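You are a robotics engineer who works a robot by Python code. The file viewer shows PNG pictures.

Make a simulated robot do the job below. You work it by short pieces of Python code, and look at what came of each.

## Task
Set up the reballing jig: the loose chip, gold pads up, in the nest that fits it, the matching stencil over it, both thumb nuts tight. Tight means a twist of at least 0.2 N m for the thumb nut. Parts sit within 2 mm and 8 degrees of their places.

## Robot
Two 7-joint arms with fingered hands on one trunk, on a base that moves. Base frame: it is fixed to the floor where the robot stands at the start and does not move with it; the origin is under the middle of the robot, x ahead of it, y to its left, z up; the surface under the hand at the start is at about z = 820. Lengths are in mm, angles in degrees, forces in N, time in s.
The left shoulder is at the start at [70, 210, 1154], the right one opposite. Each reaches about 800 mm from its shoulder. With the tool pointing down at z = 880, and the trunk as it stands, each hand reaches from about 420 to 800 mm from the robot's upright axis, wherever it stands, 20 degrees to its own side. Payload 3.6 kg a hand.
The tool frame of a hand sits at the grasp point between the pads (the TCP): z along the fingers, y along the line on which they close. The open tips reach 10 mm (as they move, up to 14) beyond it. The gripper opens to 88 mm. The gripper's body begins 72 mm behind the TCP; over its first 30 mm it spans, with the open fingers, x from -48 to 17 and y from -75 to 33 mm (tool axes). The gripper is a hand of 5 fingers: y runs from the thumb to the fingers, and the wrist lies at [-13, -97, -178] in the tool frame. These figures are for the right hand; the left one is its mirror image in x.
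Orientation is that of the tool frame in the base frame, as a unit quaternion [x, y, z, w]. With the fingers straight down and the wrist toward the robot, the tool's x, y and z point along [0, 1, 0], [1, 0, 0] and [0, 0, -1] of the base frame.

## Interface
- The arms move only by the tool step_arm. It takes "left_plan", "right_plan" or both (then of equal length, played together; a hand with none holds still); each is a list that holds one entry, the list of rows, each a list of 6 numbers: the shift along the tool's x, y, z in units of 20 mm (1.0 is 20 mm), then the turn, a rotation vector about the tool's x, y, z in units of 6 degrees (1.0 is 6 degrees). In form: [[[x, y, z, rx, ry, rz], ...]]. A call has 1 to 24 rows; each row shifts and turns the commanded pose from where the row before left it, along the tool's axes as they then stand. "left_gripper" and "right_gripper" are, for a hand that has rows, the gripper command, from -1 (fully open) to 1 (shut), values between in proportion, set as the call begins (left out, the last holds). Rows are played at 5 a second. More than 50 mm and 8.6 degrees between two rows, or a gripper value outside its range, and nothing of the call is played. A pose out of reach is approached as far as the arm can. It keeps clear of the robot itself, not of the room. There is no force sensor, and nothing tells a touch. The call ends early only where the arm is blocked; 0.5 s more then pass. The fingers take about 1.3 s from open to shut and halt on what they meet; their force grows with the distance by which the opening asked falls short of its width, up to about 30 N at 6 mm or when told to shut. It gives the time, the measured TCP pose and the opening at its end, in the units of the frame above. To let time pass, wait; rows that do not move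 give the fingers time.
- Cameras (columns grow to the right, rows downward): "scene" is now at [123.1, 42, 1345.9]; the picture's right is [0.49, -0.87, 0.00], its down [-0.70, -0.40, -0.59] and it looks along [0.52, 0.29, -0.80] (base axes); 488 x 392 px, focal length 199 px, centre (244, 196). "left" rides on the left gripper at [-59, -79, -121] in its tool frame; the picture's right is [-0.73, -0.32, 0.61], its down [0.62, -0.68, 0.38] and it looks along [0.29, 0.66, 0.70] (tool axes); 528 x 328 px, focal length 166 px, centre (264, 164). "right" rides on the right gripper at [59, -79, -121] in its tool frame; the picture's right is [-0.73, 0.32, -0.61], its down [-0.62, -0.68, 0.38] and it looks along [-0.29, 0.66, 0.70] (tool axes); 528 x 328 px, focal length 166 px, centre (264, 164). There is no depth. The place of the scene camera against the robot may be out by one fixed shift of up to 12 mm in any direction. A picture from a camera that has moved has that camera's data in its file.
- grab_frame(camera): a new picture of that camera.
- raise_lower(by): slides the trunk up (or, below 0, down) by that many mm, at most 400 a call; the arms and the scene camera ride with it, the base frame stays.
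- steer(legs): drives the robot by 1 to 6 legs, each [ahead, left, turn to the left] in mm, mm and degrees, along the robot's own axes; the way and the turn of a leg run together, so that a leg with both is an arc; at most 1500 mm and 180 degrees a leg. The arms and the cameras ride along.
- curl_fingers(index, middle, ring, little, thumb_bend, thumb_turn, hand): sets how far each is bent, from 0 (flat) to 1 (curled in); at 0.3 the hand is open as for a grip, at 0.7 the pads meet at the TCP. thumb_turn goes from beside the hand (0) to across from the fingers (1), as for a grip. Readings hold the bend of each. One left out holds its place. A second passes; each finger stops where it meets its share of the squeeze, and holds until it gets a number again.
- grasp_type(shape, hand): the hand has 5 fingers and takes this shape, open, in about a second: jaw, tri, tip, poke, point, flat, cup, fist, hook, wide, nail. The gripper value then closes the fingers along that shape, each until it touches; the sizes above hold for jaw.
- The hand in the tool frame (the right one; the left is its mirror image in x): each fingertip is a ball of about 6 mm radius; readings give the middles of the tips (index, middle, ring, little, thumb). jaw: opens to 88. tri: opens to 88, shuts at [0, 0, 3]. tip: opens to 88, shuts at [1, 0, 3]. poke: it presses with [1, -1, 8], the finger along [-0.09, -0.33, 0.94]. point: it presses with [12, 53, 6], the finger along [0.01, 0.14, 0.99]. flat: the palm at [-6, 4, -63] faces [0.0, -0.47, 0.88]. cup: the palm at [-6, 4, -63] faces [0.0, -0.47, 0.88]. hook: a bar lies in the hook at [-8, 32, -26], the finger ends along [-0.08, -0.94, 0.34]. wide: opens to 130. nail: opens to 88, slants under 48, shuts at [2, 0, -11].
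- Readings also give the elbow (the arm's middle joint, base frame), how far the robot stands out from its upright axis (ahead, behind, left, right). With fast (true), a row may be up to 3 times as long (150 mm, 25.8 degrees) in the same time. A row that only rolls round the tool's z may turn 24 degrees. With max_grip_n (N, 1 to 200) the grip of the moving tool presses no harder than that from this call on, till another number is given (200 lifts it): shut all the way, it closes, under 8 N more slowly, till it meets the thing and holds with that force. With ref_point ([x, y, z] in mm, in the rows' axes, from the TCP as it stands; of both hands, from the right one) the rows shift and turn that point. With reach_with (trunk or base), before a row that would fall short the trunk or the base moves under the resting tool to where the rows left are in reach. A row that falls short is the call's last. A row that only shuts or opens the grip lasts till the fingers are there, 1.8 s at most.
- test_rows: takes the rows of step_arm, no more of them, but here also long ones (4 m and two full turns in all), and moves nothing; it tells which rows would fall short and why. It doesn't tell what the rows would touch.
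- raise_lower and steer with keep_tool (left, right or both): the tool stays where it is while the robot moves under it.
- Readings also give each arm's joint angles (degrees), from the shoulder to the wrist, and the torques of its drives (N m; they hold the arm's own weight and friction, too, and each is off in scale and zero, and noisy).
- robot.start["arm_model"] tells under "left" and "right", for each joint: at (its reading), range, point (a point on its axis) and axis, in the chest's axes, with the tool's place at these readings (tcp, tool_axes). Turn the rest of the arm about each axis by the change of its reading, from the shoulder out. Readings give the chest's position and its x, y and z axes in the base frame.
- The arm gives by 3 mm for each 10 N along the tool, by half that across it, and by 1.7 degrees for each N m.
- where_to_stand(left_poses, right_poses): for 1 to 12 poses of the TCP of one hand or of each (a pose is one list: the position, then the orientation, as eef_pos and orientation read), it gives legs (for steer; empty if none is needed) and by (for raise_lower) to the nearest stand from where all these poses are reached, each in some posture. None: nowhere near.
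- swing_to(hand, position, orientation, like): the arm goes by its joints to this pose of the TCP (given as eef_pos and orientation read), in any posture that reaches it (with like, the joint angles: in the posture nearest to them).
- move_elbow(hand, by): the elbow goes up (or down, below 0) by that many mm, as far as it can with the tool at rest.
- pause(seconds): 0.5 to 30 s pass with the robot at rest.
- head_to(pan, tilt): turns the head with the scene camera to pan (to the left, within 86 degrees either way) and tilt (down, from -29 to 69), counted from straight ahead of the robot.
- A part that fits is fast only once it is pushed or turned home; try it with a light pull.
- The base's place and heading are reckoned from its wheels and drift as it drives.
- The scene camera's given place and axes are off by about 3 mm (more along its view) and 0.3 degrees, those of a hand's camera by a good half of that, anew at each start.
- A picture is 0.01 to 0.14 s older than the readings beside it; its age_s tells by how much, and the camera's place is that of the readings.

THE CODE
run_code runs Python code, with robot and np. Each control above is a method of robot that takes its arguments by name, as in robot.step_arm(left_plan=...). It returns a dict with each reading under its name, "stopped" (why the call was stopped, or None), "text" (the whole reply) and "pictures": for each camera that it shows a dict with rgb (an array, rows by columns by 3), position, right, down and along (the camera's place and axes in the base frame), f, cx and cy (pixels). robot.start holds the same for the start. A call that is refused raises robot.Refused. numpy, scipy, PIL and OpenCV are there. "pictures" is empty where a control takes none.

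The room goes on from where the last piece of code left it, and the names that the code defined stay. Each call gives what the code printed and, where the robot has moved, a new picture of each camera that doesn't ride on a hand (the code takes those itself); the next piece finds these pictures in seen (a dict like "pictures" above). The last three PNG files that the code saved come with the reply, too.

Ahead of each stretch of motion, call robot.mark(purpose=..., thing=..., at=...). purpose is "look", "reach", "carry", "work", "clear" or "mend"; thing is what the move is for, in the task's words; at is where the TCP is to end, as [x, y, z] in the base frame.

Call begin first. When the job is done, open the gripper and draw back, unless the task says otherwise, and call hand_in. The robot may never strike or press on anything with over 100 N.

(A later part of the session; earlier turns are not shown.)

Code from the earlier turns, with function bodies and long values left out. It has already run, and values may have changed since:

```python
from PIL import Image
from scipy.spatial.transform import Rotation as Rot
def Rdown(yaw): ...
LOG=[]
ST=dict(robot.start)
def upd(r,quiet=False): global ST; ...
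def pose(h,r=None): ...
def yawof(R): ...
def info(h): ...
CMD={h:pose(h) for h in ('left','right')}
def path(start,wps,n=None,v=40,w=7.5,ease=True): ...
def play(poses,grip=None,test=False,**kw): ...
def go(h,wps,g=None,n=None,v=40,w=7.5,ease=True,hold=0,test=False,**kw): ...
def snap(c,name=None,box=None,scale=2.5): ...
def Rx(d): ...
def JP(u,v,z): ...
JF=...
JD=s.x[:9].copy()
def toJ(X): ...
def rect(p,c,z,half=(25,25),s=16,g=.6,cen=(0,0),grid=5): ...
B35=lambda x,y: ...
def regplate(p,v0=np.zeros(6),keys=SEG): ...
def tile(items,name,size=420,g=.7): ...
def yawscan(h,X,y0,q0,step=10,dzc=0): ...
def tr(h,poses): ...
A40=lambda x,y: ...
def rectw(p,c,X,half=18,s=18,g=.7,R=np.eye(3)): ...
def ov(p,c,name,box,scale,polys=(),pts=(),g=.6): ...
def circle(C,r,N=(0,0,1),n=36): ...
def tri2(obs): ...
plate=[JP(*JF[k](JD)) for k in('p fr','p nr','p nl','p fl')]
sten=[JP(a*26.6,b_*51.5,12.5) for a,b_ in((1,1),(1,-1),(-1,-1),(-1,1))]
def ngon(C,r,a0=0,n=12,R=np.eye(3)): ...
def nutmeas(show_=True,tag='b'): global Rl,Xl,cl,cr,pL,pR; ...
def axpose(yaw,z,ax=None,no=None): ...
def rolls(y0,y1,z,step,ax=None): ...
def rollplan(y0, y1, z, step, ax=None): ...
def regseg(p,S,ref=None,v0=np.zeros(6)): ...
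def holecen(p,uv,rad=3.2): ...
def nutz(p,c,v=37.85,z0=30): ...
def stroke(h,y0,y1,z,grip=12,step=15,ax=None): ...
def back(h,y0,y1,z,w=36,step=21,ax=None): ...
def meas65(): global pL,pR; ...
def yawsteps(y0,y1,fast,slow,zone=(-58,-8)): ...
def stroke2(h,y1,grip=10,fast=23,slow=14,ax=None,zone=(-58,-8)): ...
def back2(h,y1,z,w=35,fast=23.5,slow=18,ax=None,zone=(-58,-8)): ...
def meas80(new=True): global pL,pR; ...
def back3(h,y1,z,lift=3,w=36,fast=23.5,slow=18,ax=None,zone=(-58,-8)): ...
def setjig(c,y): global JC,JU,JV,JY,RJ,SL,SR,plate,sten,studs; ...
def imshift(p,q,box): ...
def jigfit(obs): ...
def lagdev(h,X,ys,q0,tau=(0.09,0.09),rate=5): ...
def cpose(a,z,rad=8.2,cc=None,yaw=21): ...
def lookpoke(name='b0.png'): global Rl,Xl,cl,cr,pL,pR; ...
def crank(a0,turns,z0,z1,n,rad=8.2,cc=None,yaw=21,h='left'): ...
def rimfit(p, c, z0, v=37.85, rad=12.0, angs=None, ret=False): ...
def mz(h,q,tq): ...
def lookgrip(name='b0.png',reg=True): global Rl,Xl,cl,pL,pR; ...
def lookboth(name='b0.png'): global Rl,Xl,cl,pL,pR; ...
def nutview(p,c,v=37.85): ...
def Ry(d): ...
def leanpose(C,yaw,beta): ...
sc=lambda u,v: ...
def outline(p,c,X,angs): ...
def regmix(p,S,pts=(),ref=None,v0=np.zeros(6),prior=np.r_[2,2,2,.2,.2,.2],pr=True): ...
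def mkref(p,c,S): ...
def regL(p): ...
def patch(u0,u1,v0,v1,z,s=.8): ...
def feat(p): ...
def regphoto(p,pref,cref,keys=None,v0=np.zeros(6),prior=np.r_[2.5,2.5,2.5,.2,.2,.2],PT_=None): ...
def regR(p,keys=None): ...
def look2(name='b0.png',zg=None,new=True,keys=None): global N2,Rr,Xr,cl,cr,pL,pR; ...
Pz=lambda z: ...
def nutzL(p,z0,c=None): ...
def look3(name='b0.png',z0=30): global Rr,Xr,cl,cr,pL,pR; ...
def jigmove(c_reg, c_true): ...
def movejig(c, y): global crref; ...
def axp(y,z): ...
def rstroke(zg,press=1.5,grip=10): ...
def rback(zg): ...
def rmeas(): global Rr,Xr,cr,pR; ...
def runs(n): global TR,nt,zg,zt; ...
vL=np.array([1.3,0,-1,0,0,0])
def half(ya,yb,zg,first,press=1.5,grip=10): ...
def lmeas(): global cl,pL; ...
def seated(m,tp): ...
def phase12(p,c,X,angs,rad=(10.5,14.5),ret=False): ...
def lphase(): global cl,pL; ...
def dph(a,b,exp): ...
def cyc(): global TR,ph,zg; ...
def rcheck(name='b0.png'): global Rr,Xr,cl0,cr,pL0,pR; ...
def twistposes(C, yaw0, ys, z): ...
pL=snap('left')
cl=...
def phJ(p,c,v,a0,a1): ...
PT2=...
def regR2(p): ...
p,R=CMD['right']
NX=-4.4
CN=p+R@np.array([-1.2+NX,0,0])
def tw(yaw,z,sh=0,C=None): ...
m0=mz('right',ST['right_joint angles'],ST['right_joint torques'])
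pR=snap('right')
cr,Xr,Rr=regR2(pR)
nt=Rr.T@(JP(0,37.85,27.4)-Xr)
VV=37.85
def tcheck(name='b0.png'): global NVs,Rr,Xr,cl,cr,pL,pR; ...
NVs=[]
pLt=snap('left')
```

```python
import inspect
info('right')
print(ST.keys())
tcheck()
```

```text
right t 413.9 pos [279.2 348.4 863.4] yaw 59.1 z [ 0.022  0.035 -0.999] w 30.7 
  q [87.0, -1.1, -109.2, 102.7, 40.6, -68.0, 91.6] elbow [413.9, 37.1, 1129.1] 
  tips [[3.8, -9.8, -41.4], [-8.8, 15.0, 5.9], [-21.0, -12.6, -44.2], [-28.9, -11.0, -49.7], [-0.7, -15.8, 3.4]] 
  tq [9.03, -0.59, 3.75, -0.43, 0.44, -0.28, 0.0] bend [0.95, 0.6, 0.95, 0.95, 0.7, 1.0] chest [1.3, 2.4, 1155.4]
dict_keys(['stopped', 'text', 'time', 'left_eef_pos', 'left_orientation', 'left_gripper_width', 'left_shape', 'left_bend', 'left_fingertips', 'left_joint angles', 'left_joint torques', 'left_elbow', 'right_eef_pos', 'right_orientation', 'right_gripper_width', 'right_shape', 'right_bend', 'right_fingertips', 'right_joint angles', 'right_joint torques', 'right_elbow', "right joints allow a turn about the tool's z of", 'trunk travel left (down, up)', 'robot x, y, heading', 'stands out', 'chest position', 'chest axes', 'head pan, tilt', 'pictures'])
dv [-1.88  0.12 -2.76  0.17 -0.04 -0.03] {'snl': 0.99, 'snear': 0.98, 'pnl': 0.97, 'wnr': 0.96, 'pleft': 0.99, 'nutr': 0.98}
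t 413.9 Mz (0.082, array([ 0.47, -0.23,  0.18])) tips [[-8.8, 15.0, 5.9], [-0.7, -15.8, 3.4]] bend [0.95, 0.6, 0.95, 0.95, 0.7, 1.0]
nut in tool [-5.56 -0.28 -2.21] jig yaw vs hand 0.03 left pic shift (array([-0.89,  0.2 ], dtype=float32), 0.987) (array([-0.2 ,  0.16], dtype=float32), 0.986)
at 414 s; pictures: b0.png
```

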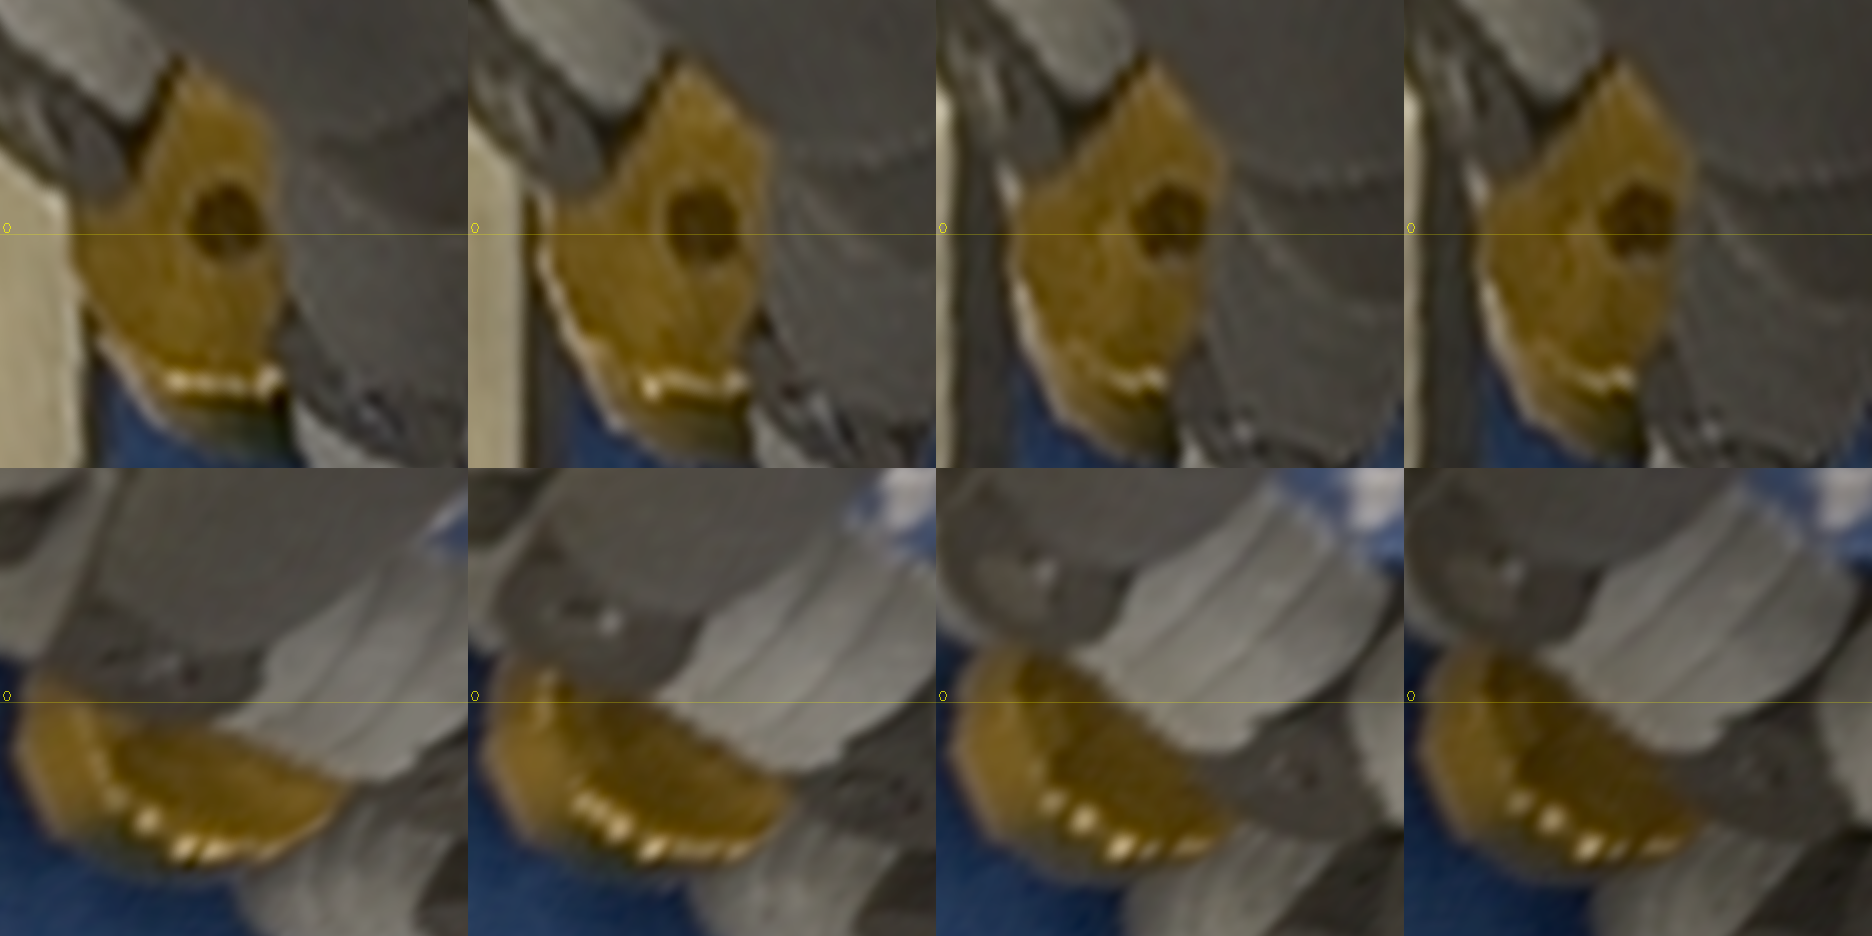

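```python
robot.mark(purpose='work',thing='thumb nut',at=[float(x) for x in tw(51,24.4,1.7)[0]])
r=play({'right':[tw(55,24.2,1.7),tw(51,24.4,1.7)]}); NVs.pop(); tcheck()
```

```text
right err [-0.5  3.8  3.2] [ 0.09  0.07 -0.04] w 28.5
dv [ 1.55  9.5   1.16  0.95  0.28 -2.1 ] {'snl': 0.92, 'snear': 0.98, 'pnl': 0.95, 'wnr': 0.91, 'pleft': 0.98, 'nutr': 0.96}
t 415.0 Mz (0.011, array([ 1.84, -2.67,  1.33])) tips [[-8.6, 7.1, 3.4], [4.3, -10.1, 2.1]] bend [0.95, 0.69, 0.95, 0.95, 0.67, 0.99]
nut in tool [-13.35 -10.32  -0.58] jig yaw vs hand 2.13 left pic shift (array([18.89, -6.78], dtype=float32), 0.986) (array([ 0.42, -0.78], dtype=float32), 0.971)
at 415 s; pictures: scene, b0.png
```

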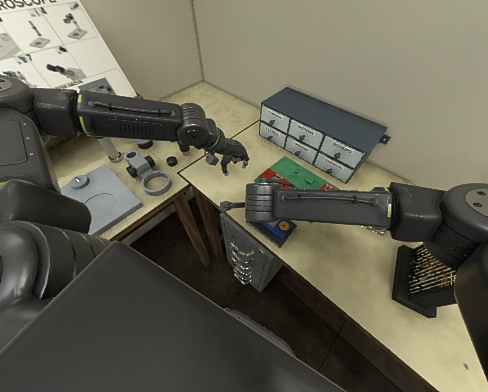

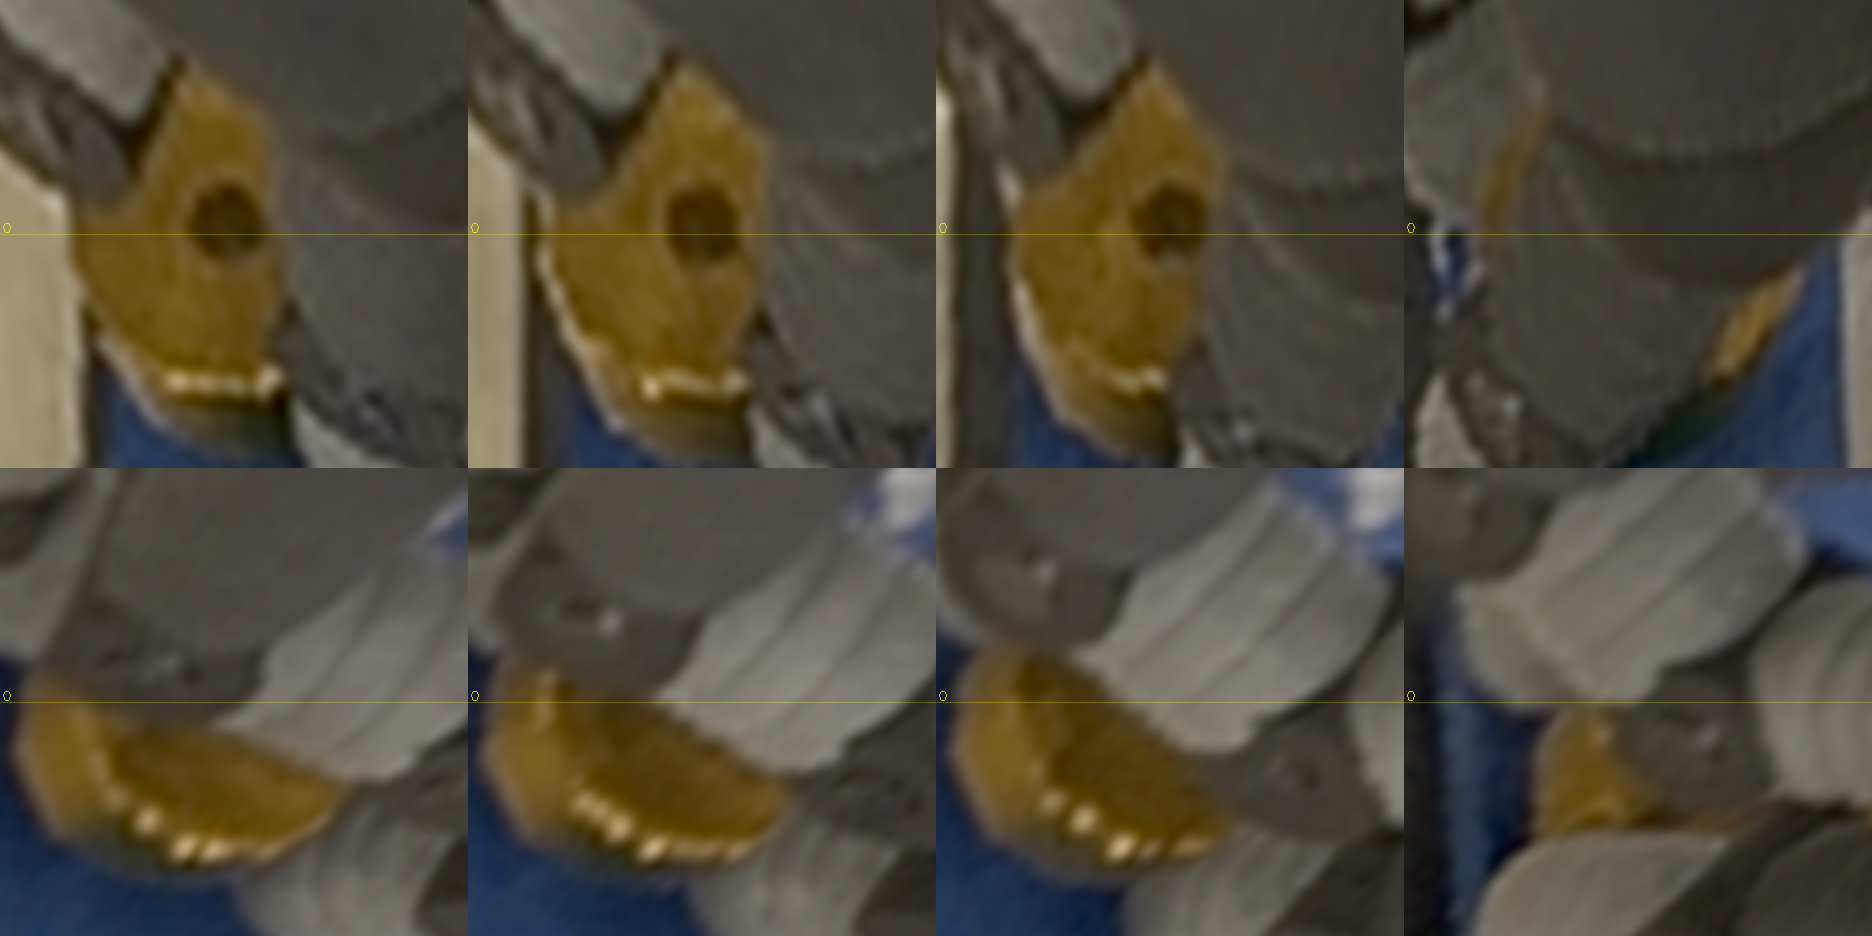

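```python
info('right')
pR=snap('right','a0.png',(130,40,450,328),4);pL=snap('left','a1.png',(290,0,528,240),4)
print(CMD['right'][0])
```

```text
right t 415.0 pos [280.  353.3 863.6] yaw 51.0 z [ 0.021  0.029 -0.999] w 28.5 
  q [83.3, -2.8, -106.0, 100.7, 39.6, -75.9, 95.3] elbow [409.0, 43.9, 1113.6] 
  tips [[3.8, -9.8, -41.4], [-8.6, 7.1, 3.4], [-21.0, -12.6, -44.2], [-28.9, -11.0, -49.7], [4.3, -10.1, 2.1]] 
  tq [8.77, 3.14, 1.17, 1.48, 1.91, -2.75, -0.54] bend [0.95, 0.69, 0.95, 0.95, 0.67, 0.99] chest [1.5, 5.5, 1159.8]
[280.49069942 349.53718511 860.4       ]
at 415 s; pictures: a0.png, a1.png
```

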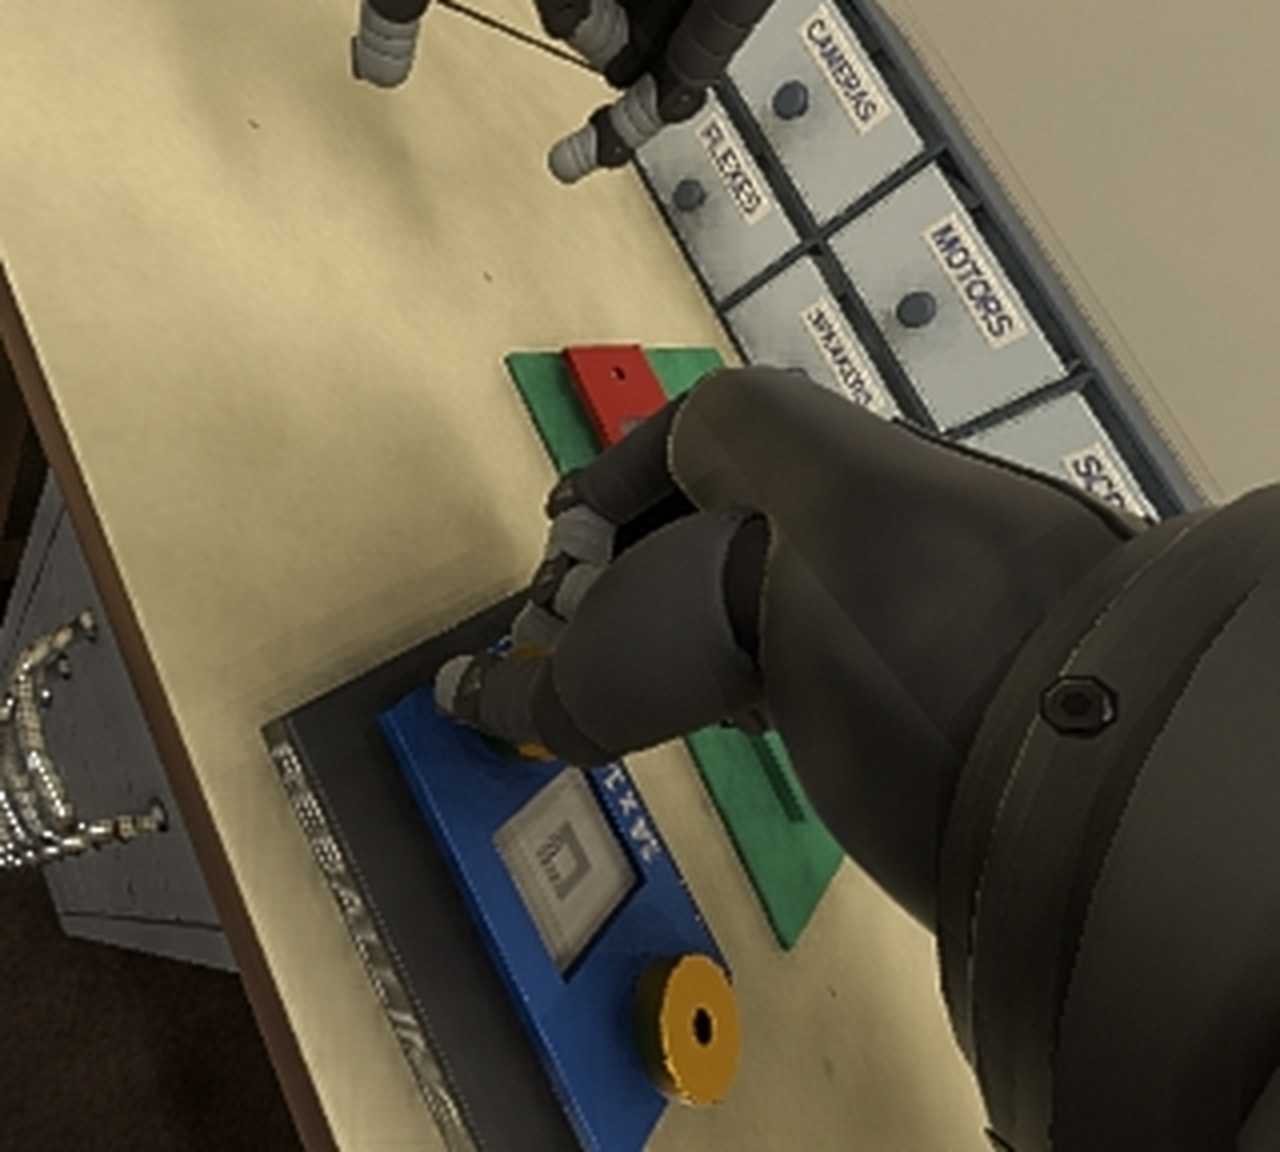

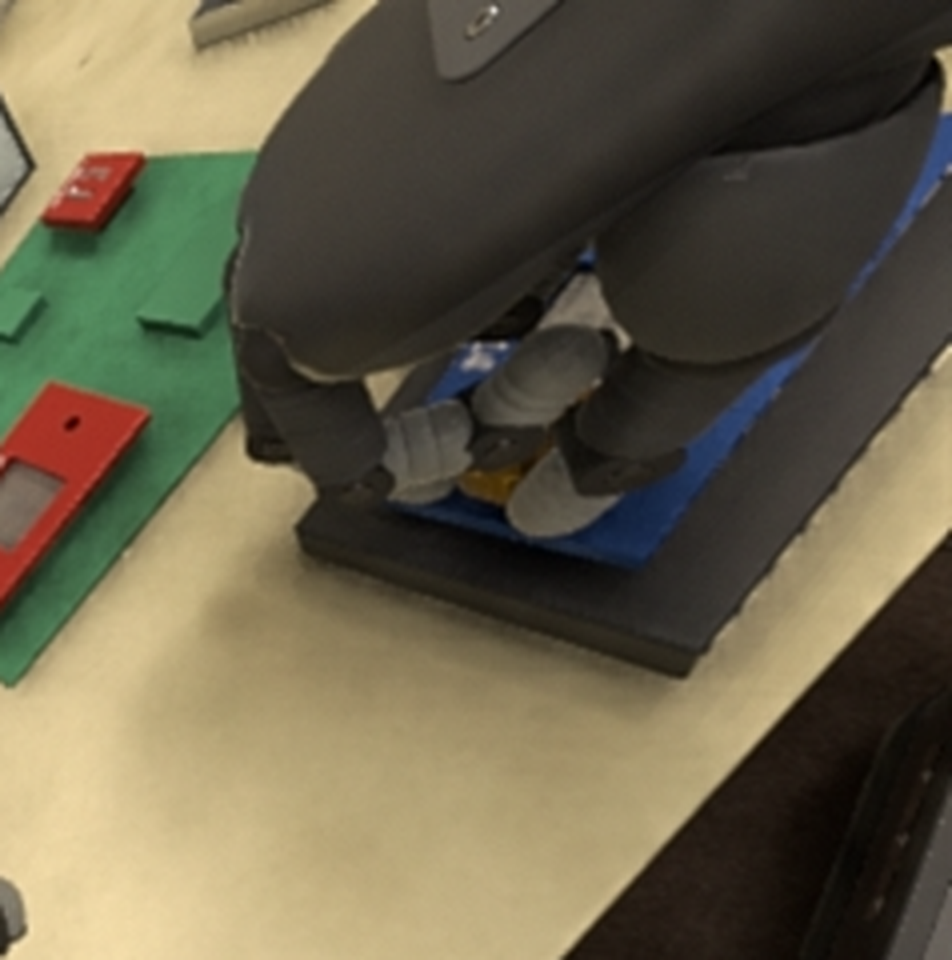

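```python
seenT=set()
for p in LOG:
    s=p['st'];t=s['time']
    if t in seenT or t<300: continue
    seenT.add(t)
    R=Rot.from_quat(s['right_orientation']).as_matrix()
    if s['right_eef_pos'][2]>900: continue
    m=mz('right',s['right_joint angles'],s['right_joint torques'])
    print(t,s['right_shape'],np.round(s['right_eef_pos'],1),'yaw %.2f'%yawof(R),'w',s['right_gripper_width'],m[0],m[1],np.array(s['right_fingertips'])[[0,1,4]].tolist(),s['right_bend'])
print(ST['text'])
```

```text
Traceback (most recent call last):
  File "code178", line 3, in <module>
    s=p['st'];t=s['time']
                ~^^^^^^^^
KeyError: 'time'
at 415 s; pictures: none, as the robot has not moved
```

```python
seenT=set()
for p in LOG:
    s=p['st'];t=s.get('time',0)
    if t in seenT or t<300 or 'right_joint torques' not in s: continue
    seenT.add(t)
    R=Rot.from_quat(s['right_orientation']).as_matrix()
    if s['right_eef_pos'][2]>900: continue
    m=mz('right',s['right_joint angles'],s['right_joint torques'])
    print(t,s['right_shape'],np.round(s['right_eef_pos'],1),'yaw %.2f'%yawof(R),'w',s['right_gripper_width'],m[0],m[1],np.array(s['right_fingertips'])[[0,1,4]].tolist(),s['right_bend'])
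print(ST['text'])
```

```text
302.3 tri [305.  288.1 865.7] yaw 92.06 w 36.2 0.019 [-0.26 -0.    0.04] [[7.8, 22.8, 3.7], [-8.9, 24.1, 3.5], [0.1, -24.8, 2.0]] [0.55, 0.54, 0.95, 0.96, 0.53, 1.0]
309.2 tri [304.8 287.  864. ] yaw 92.06 w 35.1 -0.042 [-0.28  0.05 -0.05] [[7.8, 24.2, 2.8], [-7.0, 24.6, 2.1], [-0.3, -24.0, 2.1]] [0.54, 0.54, 0.95, 0.96, 0.53, 1.0]
315.6 tri [305.9 287.2 865.3] yaw 91.83 w 32.7 -0.083 [-0.19  0.09 -0.12] [[7.1, 24.4, 4.3], [-7.5, 23.6, 4.8], [0.1, -23.5, 3.0]] [0.54, 0.53, 0.95, 0.96, 0.56, 1.0]
322.5 tri [306.7 287.2 865.7] yaw 91.95 w 35.4 -0.101 [-0.14  0.08 -0.13] [[6.6, 22.9, 3.6], [-7.4, 23.9, 2.9], [0.0, -24.4, 1.9]] [0.54, 0.54, 0.95, 0.97, 0.54, 1.0]
328.9 tri [306.3 287.7 863.4] yaw 91.95 w 35.0 -0.049 [-0.22  0.04 -0.05] [[6.6, 22.9, 3.0], [-8.2, 22.7, 3.5], [-0.5, -23.9, 2.2]] [0.54, 0.54, 0.95, 0.96, 0.54, 1.0]
335.7 tri [307.2 287.  863.5] yaw 91.95 w 35.3 -0.028 [-0.27  0.04 -0.03] [[6.8, 24.6, 2.9], [-6.7, 22.9, 2.3], [-0.4, -23.8, 2.1]] [0.54, 0.54, 0.95, 0.97, 0.53, 1.0]
342.2 tri [305.8 288.  865.9] yaw 91.95 w 35.5 -0.053 [-0.28  0.04 -0.06] [[7.5, 22.8, 3.3], [-8.6, 23.7, 2.6], [-1.1, -24.1, 1.8]] [0.54, 0.54, 0.95, 0.96, 0.53, 1.0]
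349.0 tri [306.3 285.7 864.1] yaw 92.06 w 35.6 -0.066 [-0.11 -0.08 -0.01] [[8.1, 22.7, 3.9], [-7.5, 24.1, 4.6], [0.4, -24.0, 1.9]] [0.54, 0.54, 0.95, 0.96, 0.52, 1.0]
355.6 tri [305.4 288.4 863.2] yaw 92.06 w 34.2 -0.026 [-0.32  0.08 -0.04] [[6.8, 22.3, 3.2], [-7.2, 23.0, 4.0], [0.0, -24.2, 2.8]] [0.54, 0.54, 0.95, 0.96, 0.54, 1.0]
358.2 tri [306.8 287.7 863. ] yaw 51.93 w 16.8 0.089 [ 0.26 -0.22  0.19] [[7.4, 13.3, 2.9], [-8.0, 12.1, 4.1], [-1.3, -17.4, 2.4]] [0.64, 0.64, 1.0, 1.0, 0.6, 1.0]
359.8 tri [307.4 287.7 862.8] yaw 11.77 w 16.8 -0.008 [ 0.58 -0.01 -0.05] [[7.4, 13.3, 2.9], [-8.0, 12.1, 4.1], [-1.3, -17.4, 2.4]] [0.64, 0.64, 1.0, 1.0, 0.6, 1.0]
362.9 tri [306.  286.9 862.4] yaw 91.83 w 35.9 -0.028 [-0.26  0.1  -0.07] [[8.0, 23.5, 2.9], [-6.8, 22.8, 4.1], [0.1, -24.4, 2.2]] [0.54, 0.54, 0.95, 0.97, 0.53, 1.0]
366.9 tri [305.7 287.  862.8] yaw 11.86 w 17.7 0.036 [-0.48  0.21 -0.05] [[6.8, 12.2, 3.0], [-6.6, 13.9, 3.1], [0.3, -16.9, 1.7]] [0.64, 0.63, 1.0, 1.0, 0.6, 1.0]
369.9 tri [305.6 287.6 863.9] yaw 91.95 w 35.3 -0.058 [-0.24  0.07 -0.08] [[7.4, 23.2, 3.2], [-7.5, 23.6, 4.2], [-0.2, -25.0, 2.2]] [0.54, 0.54, 0.95, 0.96, 0.54, 1.0]
374.0 tri [307.4 287.3 862.9] yaw 11.77 w 16.6 0.06 [ 0.1   0.83 -0.4 ] [[6.9, 12.7, 2.9], [-7.7, 14.0, 4.8], [-2.3, -17.3, 1.4]] [0.63, 0.63, 1.0, 1.0, 0.61, 1.0]
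377.0 tri [306.4 287.7 865.2] yaw 91.95 w 35.9 -0.056 [-0.23  0.01 -0.05] [[6.3, 24.3, 3.6], [-7.8, 23.1, 3.4], [-0.3, -24.1, 1.9]] [0.54, 0.54, 0.95, 0.96, 0.54, 1.0]
380.9 tri [306.9 287.  863.4] yaw 12.02 w 17.3 0.078 [-0.01  0.4  -0.14] [[7.3, 12.7, 4.7], [-8.4, 13.8, 3.1], [-1.7, -17.0, 2.5]] [0.63, 0.63, 1.0, 1.0, 0.6, 1.0]
384.1 tri [305.8 287.5 863.8] yaw 92.06 w 33.6 -0.06 [-0.33 -0.01 -0.03] [[8.9, 24.0, 4.0], [-6.7, 23.7, 4.6], [0.2, -23.1, 2.0]] [0.53, 0.54, 0.95, 0.96, 0.54, 1.0]
386.3 tri [305.9 285.5 862.4] yaw 51.97 w 17.8 0.031 [-0.2   0.32 -0.13] [[7.0, 14.0, 3.2], [-7.2, 13.4, 2.8], [-3.6, -14.4, 2.0]] [0.62, 0.63, 1.0, 1.0, 0.61, 1.0]
387.4 tri [306.2 287.1 862. ] yaw 40.20 w 19.5 0.151 [-0.35  0.3   0.01] [[8.3, 14.6, 3.5], [-7.2, 13.4, 2.8], [-3.2, -16.0, 1.9]] [0.63, 0.63, 1.0, 1.0, 0.6, 1.0]
388.5 tri [306.4 286.8 861.5] yaw 32.10 w 16.2 0.181 [ 0.05  0.77 -0.24] [[8.5, 13.6, 2.6], [-7.9, 13.0, 2.5], [-3.3, -15.0, 2.4]] [0.64, 0.65, 1.0, 1.0, 0.6, 1.0]
389.7 tri [306.7 285.5 860.3] yaw 24.18 w 13.7 0.063 [-0.12  1.88 -0.95] [[8.4, 12.2, 2.9], [-9.0, 10.7, 1.1], [-3.3, -15.0, 2.4]] [0.64, 0.67, 1.0, 1.0, 0.6, 1.0]
397.8 tip [305.8 286.3 873.6] yaw 77.83 w 37.9 -0.019 [-0.32 -0.08  0.04] [[0.3, 23.4, 2.5], [-7.7, -3.1, -39.9], [-1.0, -25.3, 2.0]] [0.53, 0.93, 0.95, 0.96, 0.53, 1.0]
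401.3 tip [302.7 286.8 859.8] yaw 66.46 w 17.8 0.248 [-0.19 -1.01  0.81] [[2.0, 13.6, 3.0], [-6.5, -2.2, -49.0], [-7.2, -14.5, 0.6]] [0.64, 1.0, 1.0, 1.0, 0.6, 1.0]
402.3 tip [304.  288.6 859.3] yaw 60.93 w 11.0 -0.018 [ 0.48 -0.53  0.24] [[3.4, -3.2, -3.7], [-6.5, -2.2, -49.0], [11.9, 16.8, -12.1]] [0.75, 1.0, 1.0, 1.0, 0.87, 1.0]
406.5 tip [285.6 344.1 888. ] yaw 75.07 w 43.5 -0.053 [-0.3   0.04 -0.05] [[-0.2, 27.6, 3.3], [-6.0, -2.9, -39.7], [-0.8, -27.8, 2.8]] [0.5, 0.93, 0.95, 0.96, 0.51, 1.0]
407.8 fingers [285.7 344.1 888. ] yaw 75.07 w 8.8 0.001 [-0.38 -0.07  0.07] [[4.4, -12.6, -17.3], [-8.8, 15.3, -10.0], [-0.4, -26.4, 2.4]] [0.83, 0.71, 0.95, 0.95, 0.55, 1.0]
409.4 fingers [278.6 345.3 876.5] yaw 75.07 w 32.0 -0.011 [-0.37 -0.07  0.05] [[3.8, -9.8, -41.4], [-8.8, 26.5, 2.9], [0.3, -27.8, 2.6]] [0.95, 0.52, 0.95, 0.95, 0.55, 1.0]
410.6 fingers [281.1 346.1 862. ] yaw 75.17 w 32.1 0.053 [-0.41 -0.21  0.2 ] [[3.8, -9.8, -41.4], [-8.8, 26.5, 2.9], [-0.2, -26.2, 3.2]] [0.95, 0.52, 0.95, 0.95, 0.55, 1.0]
412.0 fingers [280.4 344.8 863. ] yaw 75.30 w 30.1 0.06 [-0.85 -0.16  0.21] [[3.8, -9.8, -41.4], [-9.9, 16.6, 6.1], [-0.3, -14.1, 2.6]] [0.95, 0.58, 0.95, 0.95, 0.65, 1.0]
412.9 fingers [278.4 345.4 864.1] yaw 67.16 w 29.9 0.077 [-0.77 -0.27  0.28] [[3.8, -9.8, -41.4], [-9.0, 16.2, 6.8], [-2.1, -13.6, 3.2]] [0.95, 0.58, 0.95, 0.95, 0.65, 1.0]
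413.9 fingers [279.2 348.4 863.4] yaw 59.15 w 30.7 0.082 [ 0.47 -0.23  0.18] [[3.8, -9.8, -41.4], [-8.8, 15.0, 5.9], [-0.7, -15.8, 3.4]] [0.95, 0.6, 0.95, 0.95, 0.7, 1.0]
415.0 fingers [280.  353.3 863.6] yaw 50.95 w 28.5 0.011 [ 1.84 -2.67  1.33] [[3.8, -9.8, -41.4], [-8.6, 7.1, 3.4], [4.3, -10.1, 2.1]] [0.95, 0.69, 0.95, 0.95, 0.67, 0.99]
time: 415.0
left_eef_pos: [277.5, 480.6, 903.9]
left_orientation: [0.707, 0.707, -0.002, 0.0]
left_gripper_width: 46.5
left_shape: tip
left_bend: [0.49, 0.93, 0.95, 0.97, 0.5, 1.0]
left_fingertips: [[0.4, 29.1, 3.5], [7.1, -3.2, -40.0], [20.6, -6.2, -45.5], [31.3, -5.5, -53.7], [-1.3, -29.8, 1.0]]
left_joint angles: [107.0, 73.3, -123.9, 117.5, 73.1, -36.8, 20.8]
left_joint torques: [9.25, -2.92, 7.48, 0.37, -0.21, 0.31, 0.04]
left_elbow: [-94.8, 520.7, 1176.8]
right_eef_pos: [280.0, 353.3, 863.6]
right_orientation: [0.334, 0.942, 0.017, 0.005]
right_gripper_width: 28.5
right_shape: fingers
right_bend: [0.95, 0.69, 0.95, 0.95, 0.67, 0.99]
right_fingertips: [[3.8, -9.8, -41.4], [-8.6, 7.1, 3.4], [-21.0, -12.6, -44.2], [-28.9, -11.0, -49.7], [4.3, -10.1, 2.1]]
right_joint angles: [83.3, -2.8, -106.0, 100.7, 39.6, -75.9, 95.3]
right_joint torques: [8.77, 3.14, 1.17, 1.48, 1.91, -2.75, -0.54]
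right_elbow: [409.0, 43.9, 1113.6]
right joints allow a turn about the tool's z of: [40.0, -60.0]
trunk travel left (down, up): [-694.0, 246.0]
robot x, y, heading: [-2.1, 1.9, 30.5]
stands out: [527.0, 267.0, 574.0, 267.0]
chest position: [1.5, 5.5, 1159.8]
chest axes: [[0.8626, 0.5059, -0.0035], [-0.5059, 0.8626, -0.0041], [0.001, 0.0053, 1.0]]
head pan, tilt: [29.4, 53.4]
at 415 s; pictures: none, as the robot has not moved
```

```python
p0,R0=pose('right');Rc=CMD['right'][1]
Cn=CN[:2]+np.array([-3.0,-9.0])
Rg=Rdown(80)@Rx(-2);pg=np.r_[Cn,836+52]
w1=p0+Rc@np.array([3.,2.,0])+[0,0,2.5]
w2=p0+Rc@np.array([4.,3.,0])+[0,0,14]
ps=[(w1,Rc),(w2,Rc)]+path((w2,Rc),[(pg,Rg)],4,40,8,False)
print(CN,[ (p.round(1),round(yawof(R),1)) for p,R in ps])
robot.mark(purpose='mend',thing='thumb nut',at=[float(x) for x in pg])
r=play({'right':ps})
r=upd(robot.grasp_type(shape='tip',hand='right'))
info('right')
pR=snap('right','a0.png',(130,40,450,328),4);pL=snap('left','a1.png',(290,0,528,240),4)
```

```text
[285.23128978 345.69833073 876.        ] [(array([278.9, 356.7, 866.2]), np.float64(51.0)), (array([278.8, 358.1, 877.7]), np.float64(51.0)), (array([279.6, 352.8, 880.3]), np.float64(58.2)), (array([280.5, 347.4, 882.9]), np.float64(65.5)), (array([281.4, 342.1, 885.4]), np.float64(72.8)), (array([282.2, 336.7, 888. ]), np.float64(80.0))]
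right err [-0.1 -0.1  1.6] [0.1  0.28 0.02] w 29.0
right t 417.8 pos [282.3 336.8 889.7] yaw 79.9 z [ 0.005  0.036 -0.999] w 77.8 
  q [86.7, 7.9, -103.9, 107.0, 46.3, -55.9, 65.9] elbow [439.0, -3.2, 1130.0] 
  tips [[0.5, 45.5, 3.8], [-6.4, -2.9, -40.4], [-21.1, -7.6, -46.5], [-29.6, -8.6, -50.8], [0.3, -45.6, 1.8]] 
  tq [11.93, -0.13, 7.15, -0.24, -0.32, 0.06, 0.0] bend [0.34, 0.93, 0.95, 0.96, 0.34, 0.98] chest [2.1, 3.5, 1156.9]
at 420 s; pictures: scene, a0.png, a1.png
```

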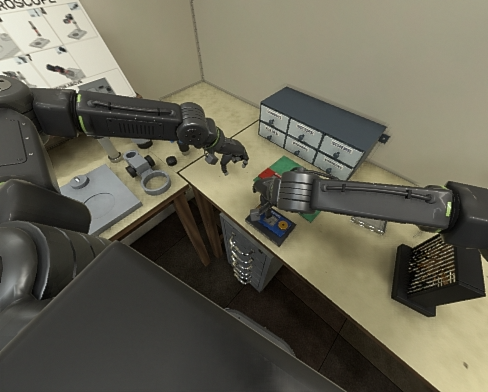

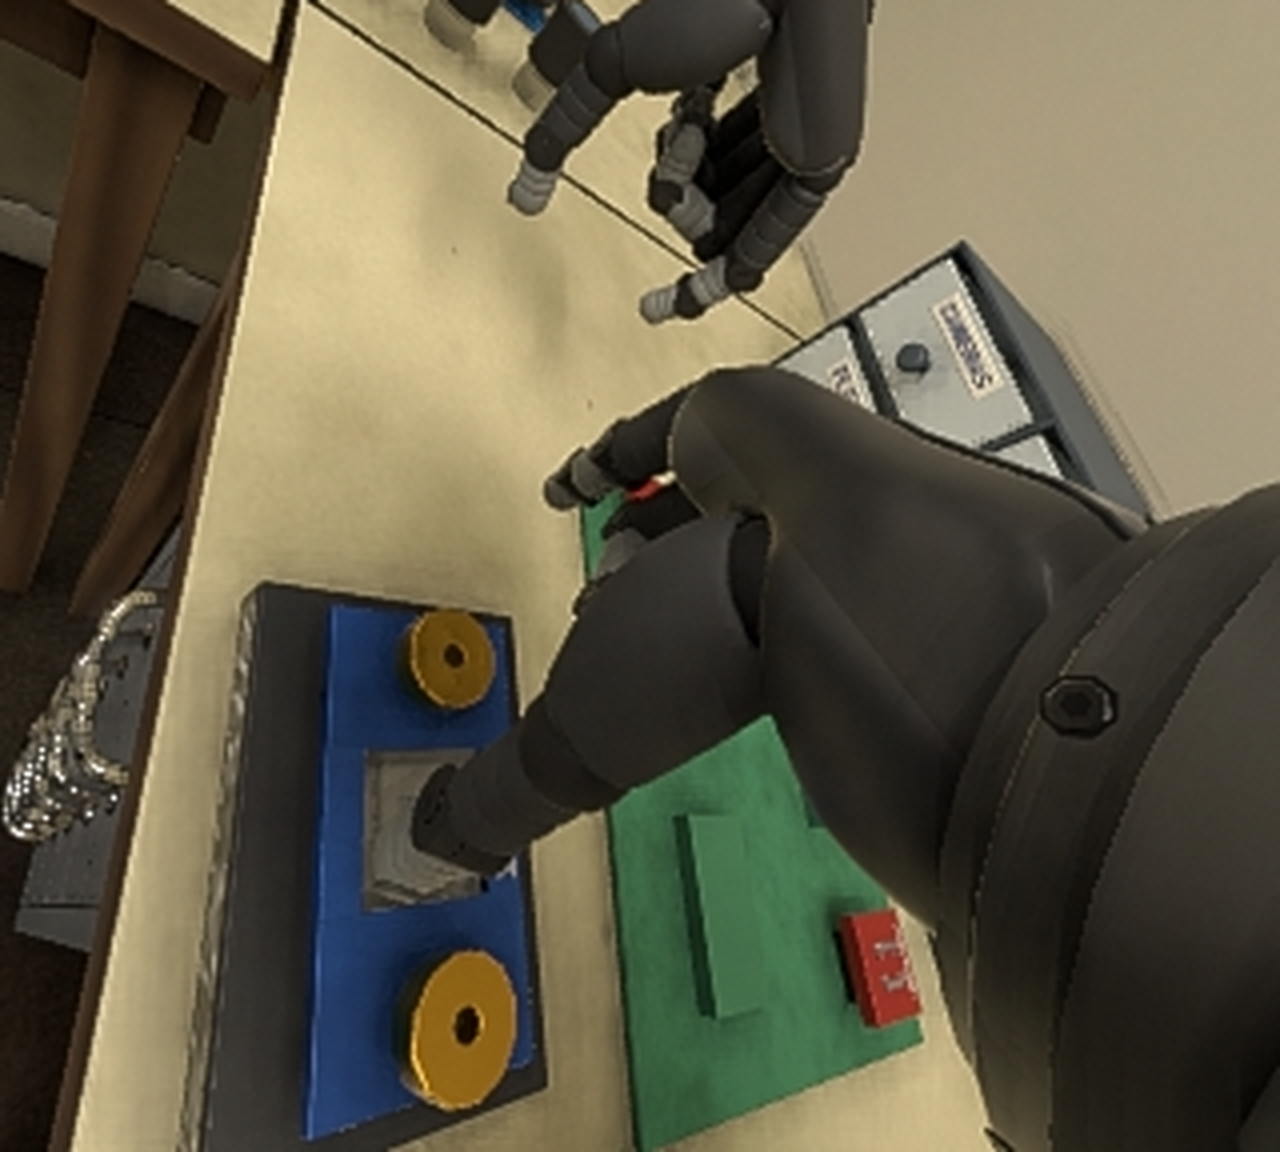

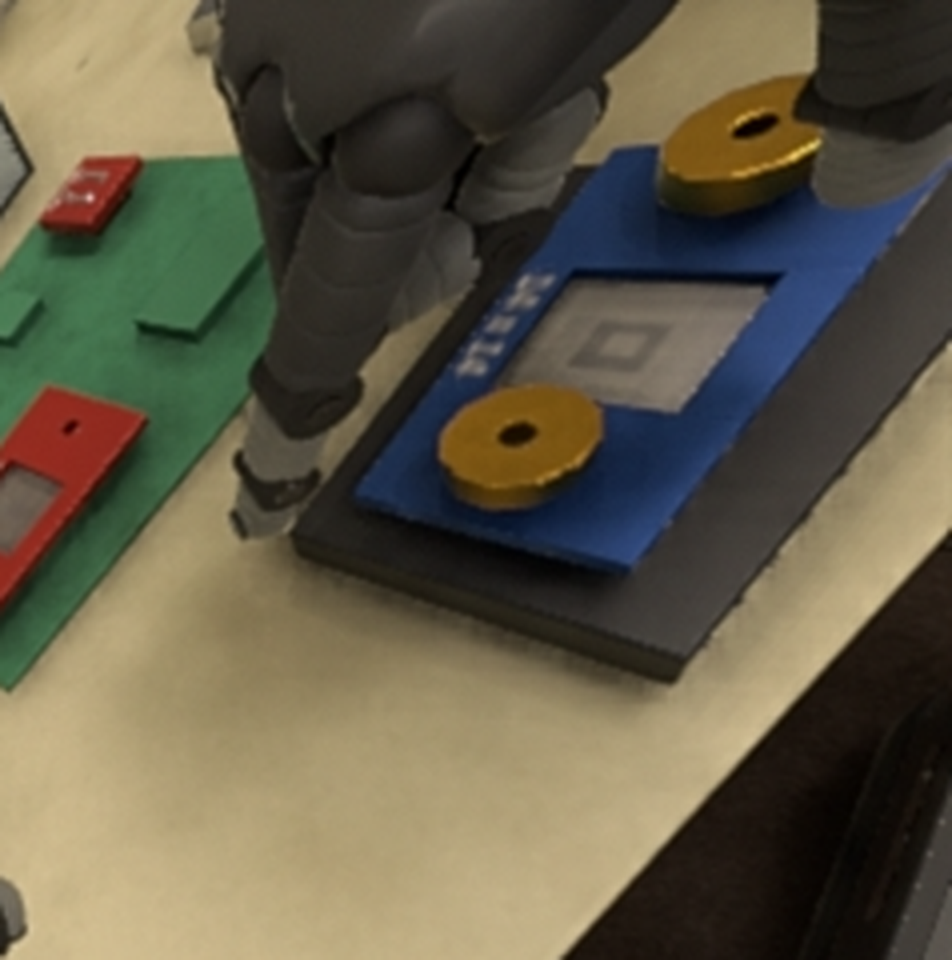

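```python
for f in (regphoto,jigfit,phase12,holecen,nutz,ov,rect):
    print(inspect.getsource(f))
print(PT2); print(vL); print(JD); print(JF.keys())
cr,Xr,Rr=regR2(pR)
ov(pR,cr,'a0.png',(160,170,300,328),8,[plate,sten,circle(JP(0,37.85,27.4),12.5),circle(JP(0,-37.85,27.4),12.5)])
```

```text
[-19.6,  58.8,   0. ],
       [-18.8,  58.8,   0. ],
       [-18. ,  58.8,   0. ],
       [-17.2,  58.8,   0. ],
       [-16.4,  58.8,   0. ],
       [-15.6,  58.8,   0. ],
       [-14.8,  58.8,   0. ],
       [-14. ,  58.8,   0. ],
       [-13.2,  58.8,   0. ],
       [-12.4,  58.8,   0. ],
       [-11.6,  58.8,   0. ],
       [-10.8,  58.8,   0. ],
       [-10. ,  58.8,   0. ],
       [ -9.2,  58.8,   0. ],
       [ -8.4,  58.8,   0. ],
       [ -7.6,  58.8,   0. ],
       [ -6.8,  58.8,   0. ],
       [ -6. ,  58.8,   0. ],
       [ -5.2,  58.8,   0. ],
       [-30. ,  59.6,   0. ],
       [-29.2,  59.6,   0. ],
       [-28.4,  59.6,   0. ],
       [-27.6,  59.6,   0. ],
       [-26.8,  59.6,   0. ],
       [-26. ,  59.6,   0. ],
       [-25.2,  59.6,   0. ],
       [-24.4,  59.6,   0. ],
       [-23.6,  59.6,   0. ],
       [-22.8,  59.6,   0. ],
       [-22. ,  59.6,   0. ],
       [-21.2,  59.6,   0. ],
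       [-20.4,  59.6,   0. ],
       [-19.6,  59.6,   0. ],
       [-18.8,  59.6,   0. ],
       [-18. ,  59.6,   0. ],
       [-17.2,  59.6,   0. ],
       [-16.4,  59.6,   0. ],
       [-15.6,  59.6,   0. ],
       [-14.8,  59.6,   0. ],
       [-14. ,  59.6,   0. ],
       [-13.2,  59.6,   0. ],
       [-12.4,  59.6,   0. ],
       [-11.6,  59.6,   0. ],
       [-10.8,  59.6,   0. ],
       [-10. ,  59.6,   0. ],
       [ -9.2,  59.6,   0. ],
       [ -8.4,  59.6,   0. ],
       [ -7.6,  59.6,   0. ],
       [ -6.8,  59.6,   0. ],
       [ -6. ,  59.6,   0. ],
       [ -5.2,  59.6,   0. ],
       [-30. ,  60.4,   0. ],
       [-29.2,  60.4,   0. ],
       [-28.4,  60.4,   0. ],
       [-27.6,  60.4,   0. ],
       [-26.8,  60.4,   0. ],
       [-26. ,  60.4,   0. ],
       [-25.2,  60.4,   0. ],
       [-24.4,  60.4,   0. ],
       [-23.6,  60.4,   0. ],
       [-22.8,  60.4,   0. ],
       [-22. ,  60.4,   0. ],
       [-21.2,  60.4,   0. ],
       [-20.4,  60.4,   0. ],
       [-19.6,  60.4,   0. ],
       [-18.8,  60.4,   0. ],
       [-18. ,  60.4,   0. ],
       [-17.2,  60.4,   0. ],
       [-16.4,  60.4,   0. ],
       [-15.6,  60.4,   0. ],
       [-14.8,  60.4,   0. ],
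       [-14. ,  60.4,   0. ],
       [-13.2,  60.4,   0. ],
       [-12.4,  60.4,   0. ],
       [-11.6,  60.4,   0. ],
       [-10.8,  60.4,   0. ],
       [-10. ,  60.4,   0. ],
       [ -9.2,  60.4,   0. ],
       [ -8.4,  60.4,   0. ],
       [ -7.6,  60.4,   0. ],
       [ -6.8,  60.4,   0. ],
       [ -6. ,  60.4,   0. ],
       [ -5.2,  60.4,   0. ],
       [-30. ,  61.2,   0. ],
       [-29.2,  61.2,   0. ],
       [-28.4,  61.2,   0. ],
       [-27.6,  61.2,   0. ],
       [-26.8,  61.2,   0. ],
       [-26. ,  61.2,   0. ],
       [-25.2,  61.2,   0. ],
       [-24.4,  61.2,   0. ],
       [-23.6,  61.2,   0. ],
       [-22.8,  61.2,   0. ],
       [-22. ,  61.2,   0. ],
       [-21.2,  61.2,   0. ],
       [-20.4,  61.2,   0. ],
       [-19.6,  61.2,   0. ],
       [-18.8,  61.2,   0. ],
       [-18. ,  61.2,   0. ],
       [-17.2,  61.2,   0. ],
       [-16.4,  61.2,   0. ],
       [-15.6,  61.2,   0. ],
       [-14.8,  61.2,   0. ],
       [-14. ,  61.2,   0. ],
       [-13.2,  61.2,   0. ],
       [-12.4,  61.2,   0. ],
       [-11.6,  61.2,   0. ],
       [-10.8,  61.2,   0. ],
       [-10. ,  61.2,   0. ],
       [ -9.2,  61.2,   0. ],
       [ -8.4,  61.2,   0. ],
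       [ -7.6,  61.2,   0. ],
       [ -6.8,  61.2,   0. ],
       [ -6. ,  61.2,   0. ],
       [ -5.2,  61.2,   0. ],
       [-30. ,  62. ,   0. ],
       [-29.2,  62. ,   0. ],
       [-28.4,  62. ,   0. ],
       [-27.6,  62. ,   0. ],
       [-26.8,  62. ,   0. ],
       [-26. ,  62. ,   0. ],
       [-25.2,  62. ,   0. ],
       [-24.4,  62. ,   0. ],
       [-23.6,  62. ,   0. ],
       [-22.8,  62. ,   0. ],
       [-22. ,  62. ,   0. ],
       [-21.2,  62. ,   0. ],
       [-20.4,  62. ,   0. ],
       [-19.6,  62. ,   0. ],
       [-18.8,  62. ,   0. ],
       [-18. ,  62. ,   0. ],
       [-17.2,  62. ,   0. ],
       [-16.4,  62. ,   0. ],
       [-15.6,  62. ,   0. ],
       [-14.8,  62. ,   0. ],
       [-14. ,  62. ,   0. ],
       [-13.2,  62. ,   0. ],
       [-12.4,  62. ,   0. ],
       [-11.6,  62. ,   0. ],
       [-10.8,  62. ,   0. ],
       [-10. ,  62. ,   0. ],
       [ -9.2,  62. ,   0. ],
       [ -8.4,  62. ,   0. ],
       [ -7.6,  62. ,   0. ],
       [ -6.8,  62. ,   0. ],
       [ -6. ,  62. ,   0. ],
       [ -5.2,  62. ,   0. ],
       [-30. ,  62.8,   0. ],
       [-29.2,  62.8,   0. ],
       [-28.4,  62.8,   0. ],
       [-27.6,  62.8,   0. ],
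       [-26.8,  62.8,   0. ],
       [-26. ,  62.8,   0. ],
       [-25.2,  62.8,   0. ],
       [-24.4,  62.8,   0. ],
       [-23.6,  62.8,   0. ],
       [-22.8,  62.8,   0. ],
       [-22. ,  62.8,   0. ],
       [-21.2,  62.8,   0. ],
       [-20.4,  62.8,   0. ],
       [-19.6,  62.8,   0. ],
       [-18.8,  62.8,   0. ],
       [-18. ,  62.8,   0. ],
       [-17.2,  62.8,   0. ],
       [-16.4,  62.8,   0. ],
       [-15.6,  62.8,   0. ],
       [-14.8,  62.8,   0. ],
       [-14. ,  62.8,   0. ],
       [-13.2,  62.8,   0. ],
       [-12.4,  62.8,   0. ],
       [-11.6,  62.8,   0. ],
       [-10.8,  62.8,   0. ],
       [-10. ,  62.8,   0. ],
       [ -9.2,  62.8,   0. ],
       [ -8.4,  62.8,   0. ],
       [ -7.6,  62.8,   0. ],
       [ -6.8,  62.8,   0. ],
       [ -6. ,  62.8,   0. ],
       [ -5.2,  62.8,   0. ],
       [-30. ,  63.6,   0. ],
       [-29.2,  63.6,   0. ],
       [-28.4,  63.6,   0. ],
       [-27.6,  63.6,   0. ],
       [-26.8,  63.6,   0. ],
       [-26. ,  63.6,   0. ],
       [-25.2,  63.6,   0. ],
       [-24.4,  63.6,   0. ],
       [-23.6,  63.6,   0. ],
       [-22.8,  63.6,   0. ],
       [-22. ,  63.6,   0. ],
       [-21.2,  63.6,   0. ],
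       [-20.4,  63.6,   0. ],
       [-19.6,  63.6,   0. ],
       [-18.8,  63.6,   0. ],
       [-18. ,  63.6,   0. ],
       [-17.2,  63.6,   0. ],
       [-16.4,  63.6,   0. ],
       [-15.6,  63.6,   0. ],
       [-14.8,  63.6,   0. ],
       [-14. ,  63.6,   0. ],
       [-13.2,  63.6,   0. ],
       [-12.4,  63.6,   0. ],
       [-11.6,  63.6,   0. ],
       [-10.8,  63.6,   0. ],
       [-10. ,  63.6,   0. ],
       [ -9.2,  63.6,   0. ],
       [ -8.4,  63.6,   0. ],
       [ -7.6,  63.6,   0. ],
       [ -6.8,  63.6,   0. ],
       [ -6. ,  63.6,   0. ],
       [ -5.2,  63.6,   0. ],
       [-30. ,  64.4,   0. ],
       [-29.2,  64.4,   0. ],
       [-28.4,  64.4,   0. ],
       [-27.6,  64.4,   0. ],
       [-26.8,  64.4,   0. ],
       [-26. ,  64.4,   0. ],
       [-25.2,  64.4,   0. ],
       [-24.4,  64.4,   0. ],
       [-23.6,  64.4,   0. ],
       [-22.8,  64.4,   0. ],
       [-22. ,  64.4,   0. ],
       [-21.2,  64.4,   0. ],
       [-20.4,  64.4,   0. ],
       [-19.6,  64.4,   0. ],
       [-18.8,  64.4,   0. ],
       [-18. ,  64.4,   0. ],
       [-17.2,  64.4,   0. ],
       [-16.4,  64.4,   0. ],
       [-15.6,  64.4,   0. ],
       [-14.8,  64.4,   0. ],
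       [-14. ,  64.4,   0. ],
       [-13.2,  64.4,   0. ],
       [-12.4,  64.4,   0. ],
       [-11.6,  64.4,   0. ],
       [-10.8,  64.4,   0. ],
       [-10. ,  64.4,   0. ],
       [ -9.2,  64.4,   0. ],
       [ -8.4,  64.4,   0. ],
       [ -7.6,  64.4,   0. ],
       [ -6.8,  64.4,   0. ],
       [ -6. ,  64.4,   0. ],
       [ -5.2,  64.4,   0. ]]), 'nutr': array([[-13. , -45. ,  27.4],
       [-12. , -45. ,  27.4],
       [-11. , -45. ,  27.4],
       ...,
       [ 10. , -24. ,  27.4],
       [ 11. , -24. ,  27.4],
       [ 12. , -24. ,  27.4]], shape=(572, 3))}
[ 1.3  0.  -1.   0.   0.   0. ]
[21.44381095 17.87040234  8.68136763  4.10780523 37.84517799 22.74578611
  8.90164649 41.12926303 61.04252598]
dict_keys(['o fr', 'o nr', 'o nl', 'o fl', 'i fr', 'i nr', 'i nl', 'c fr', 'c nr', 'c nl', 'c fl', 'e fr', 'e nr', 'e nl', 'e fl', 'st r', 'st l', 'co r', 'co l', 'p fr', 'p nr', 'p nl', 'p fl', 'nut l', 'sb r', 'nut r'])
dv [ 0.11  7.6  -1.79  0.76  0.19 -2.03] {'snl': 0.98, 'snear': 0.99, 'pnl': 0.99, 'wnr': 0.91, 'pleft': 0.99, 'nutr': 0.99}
at 420 s; pictures: a0.png
```

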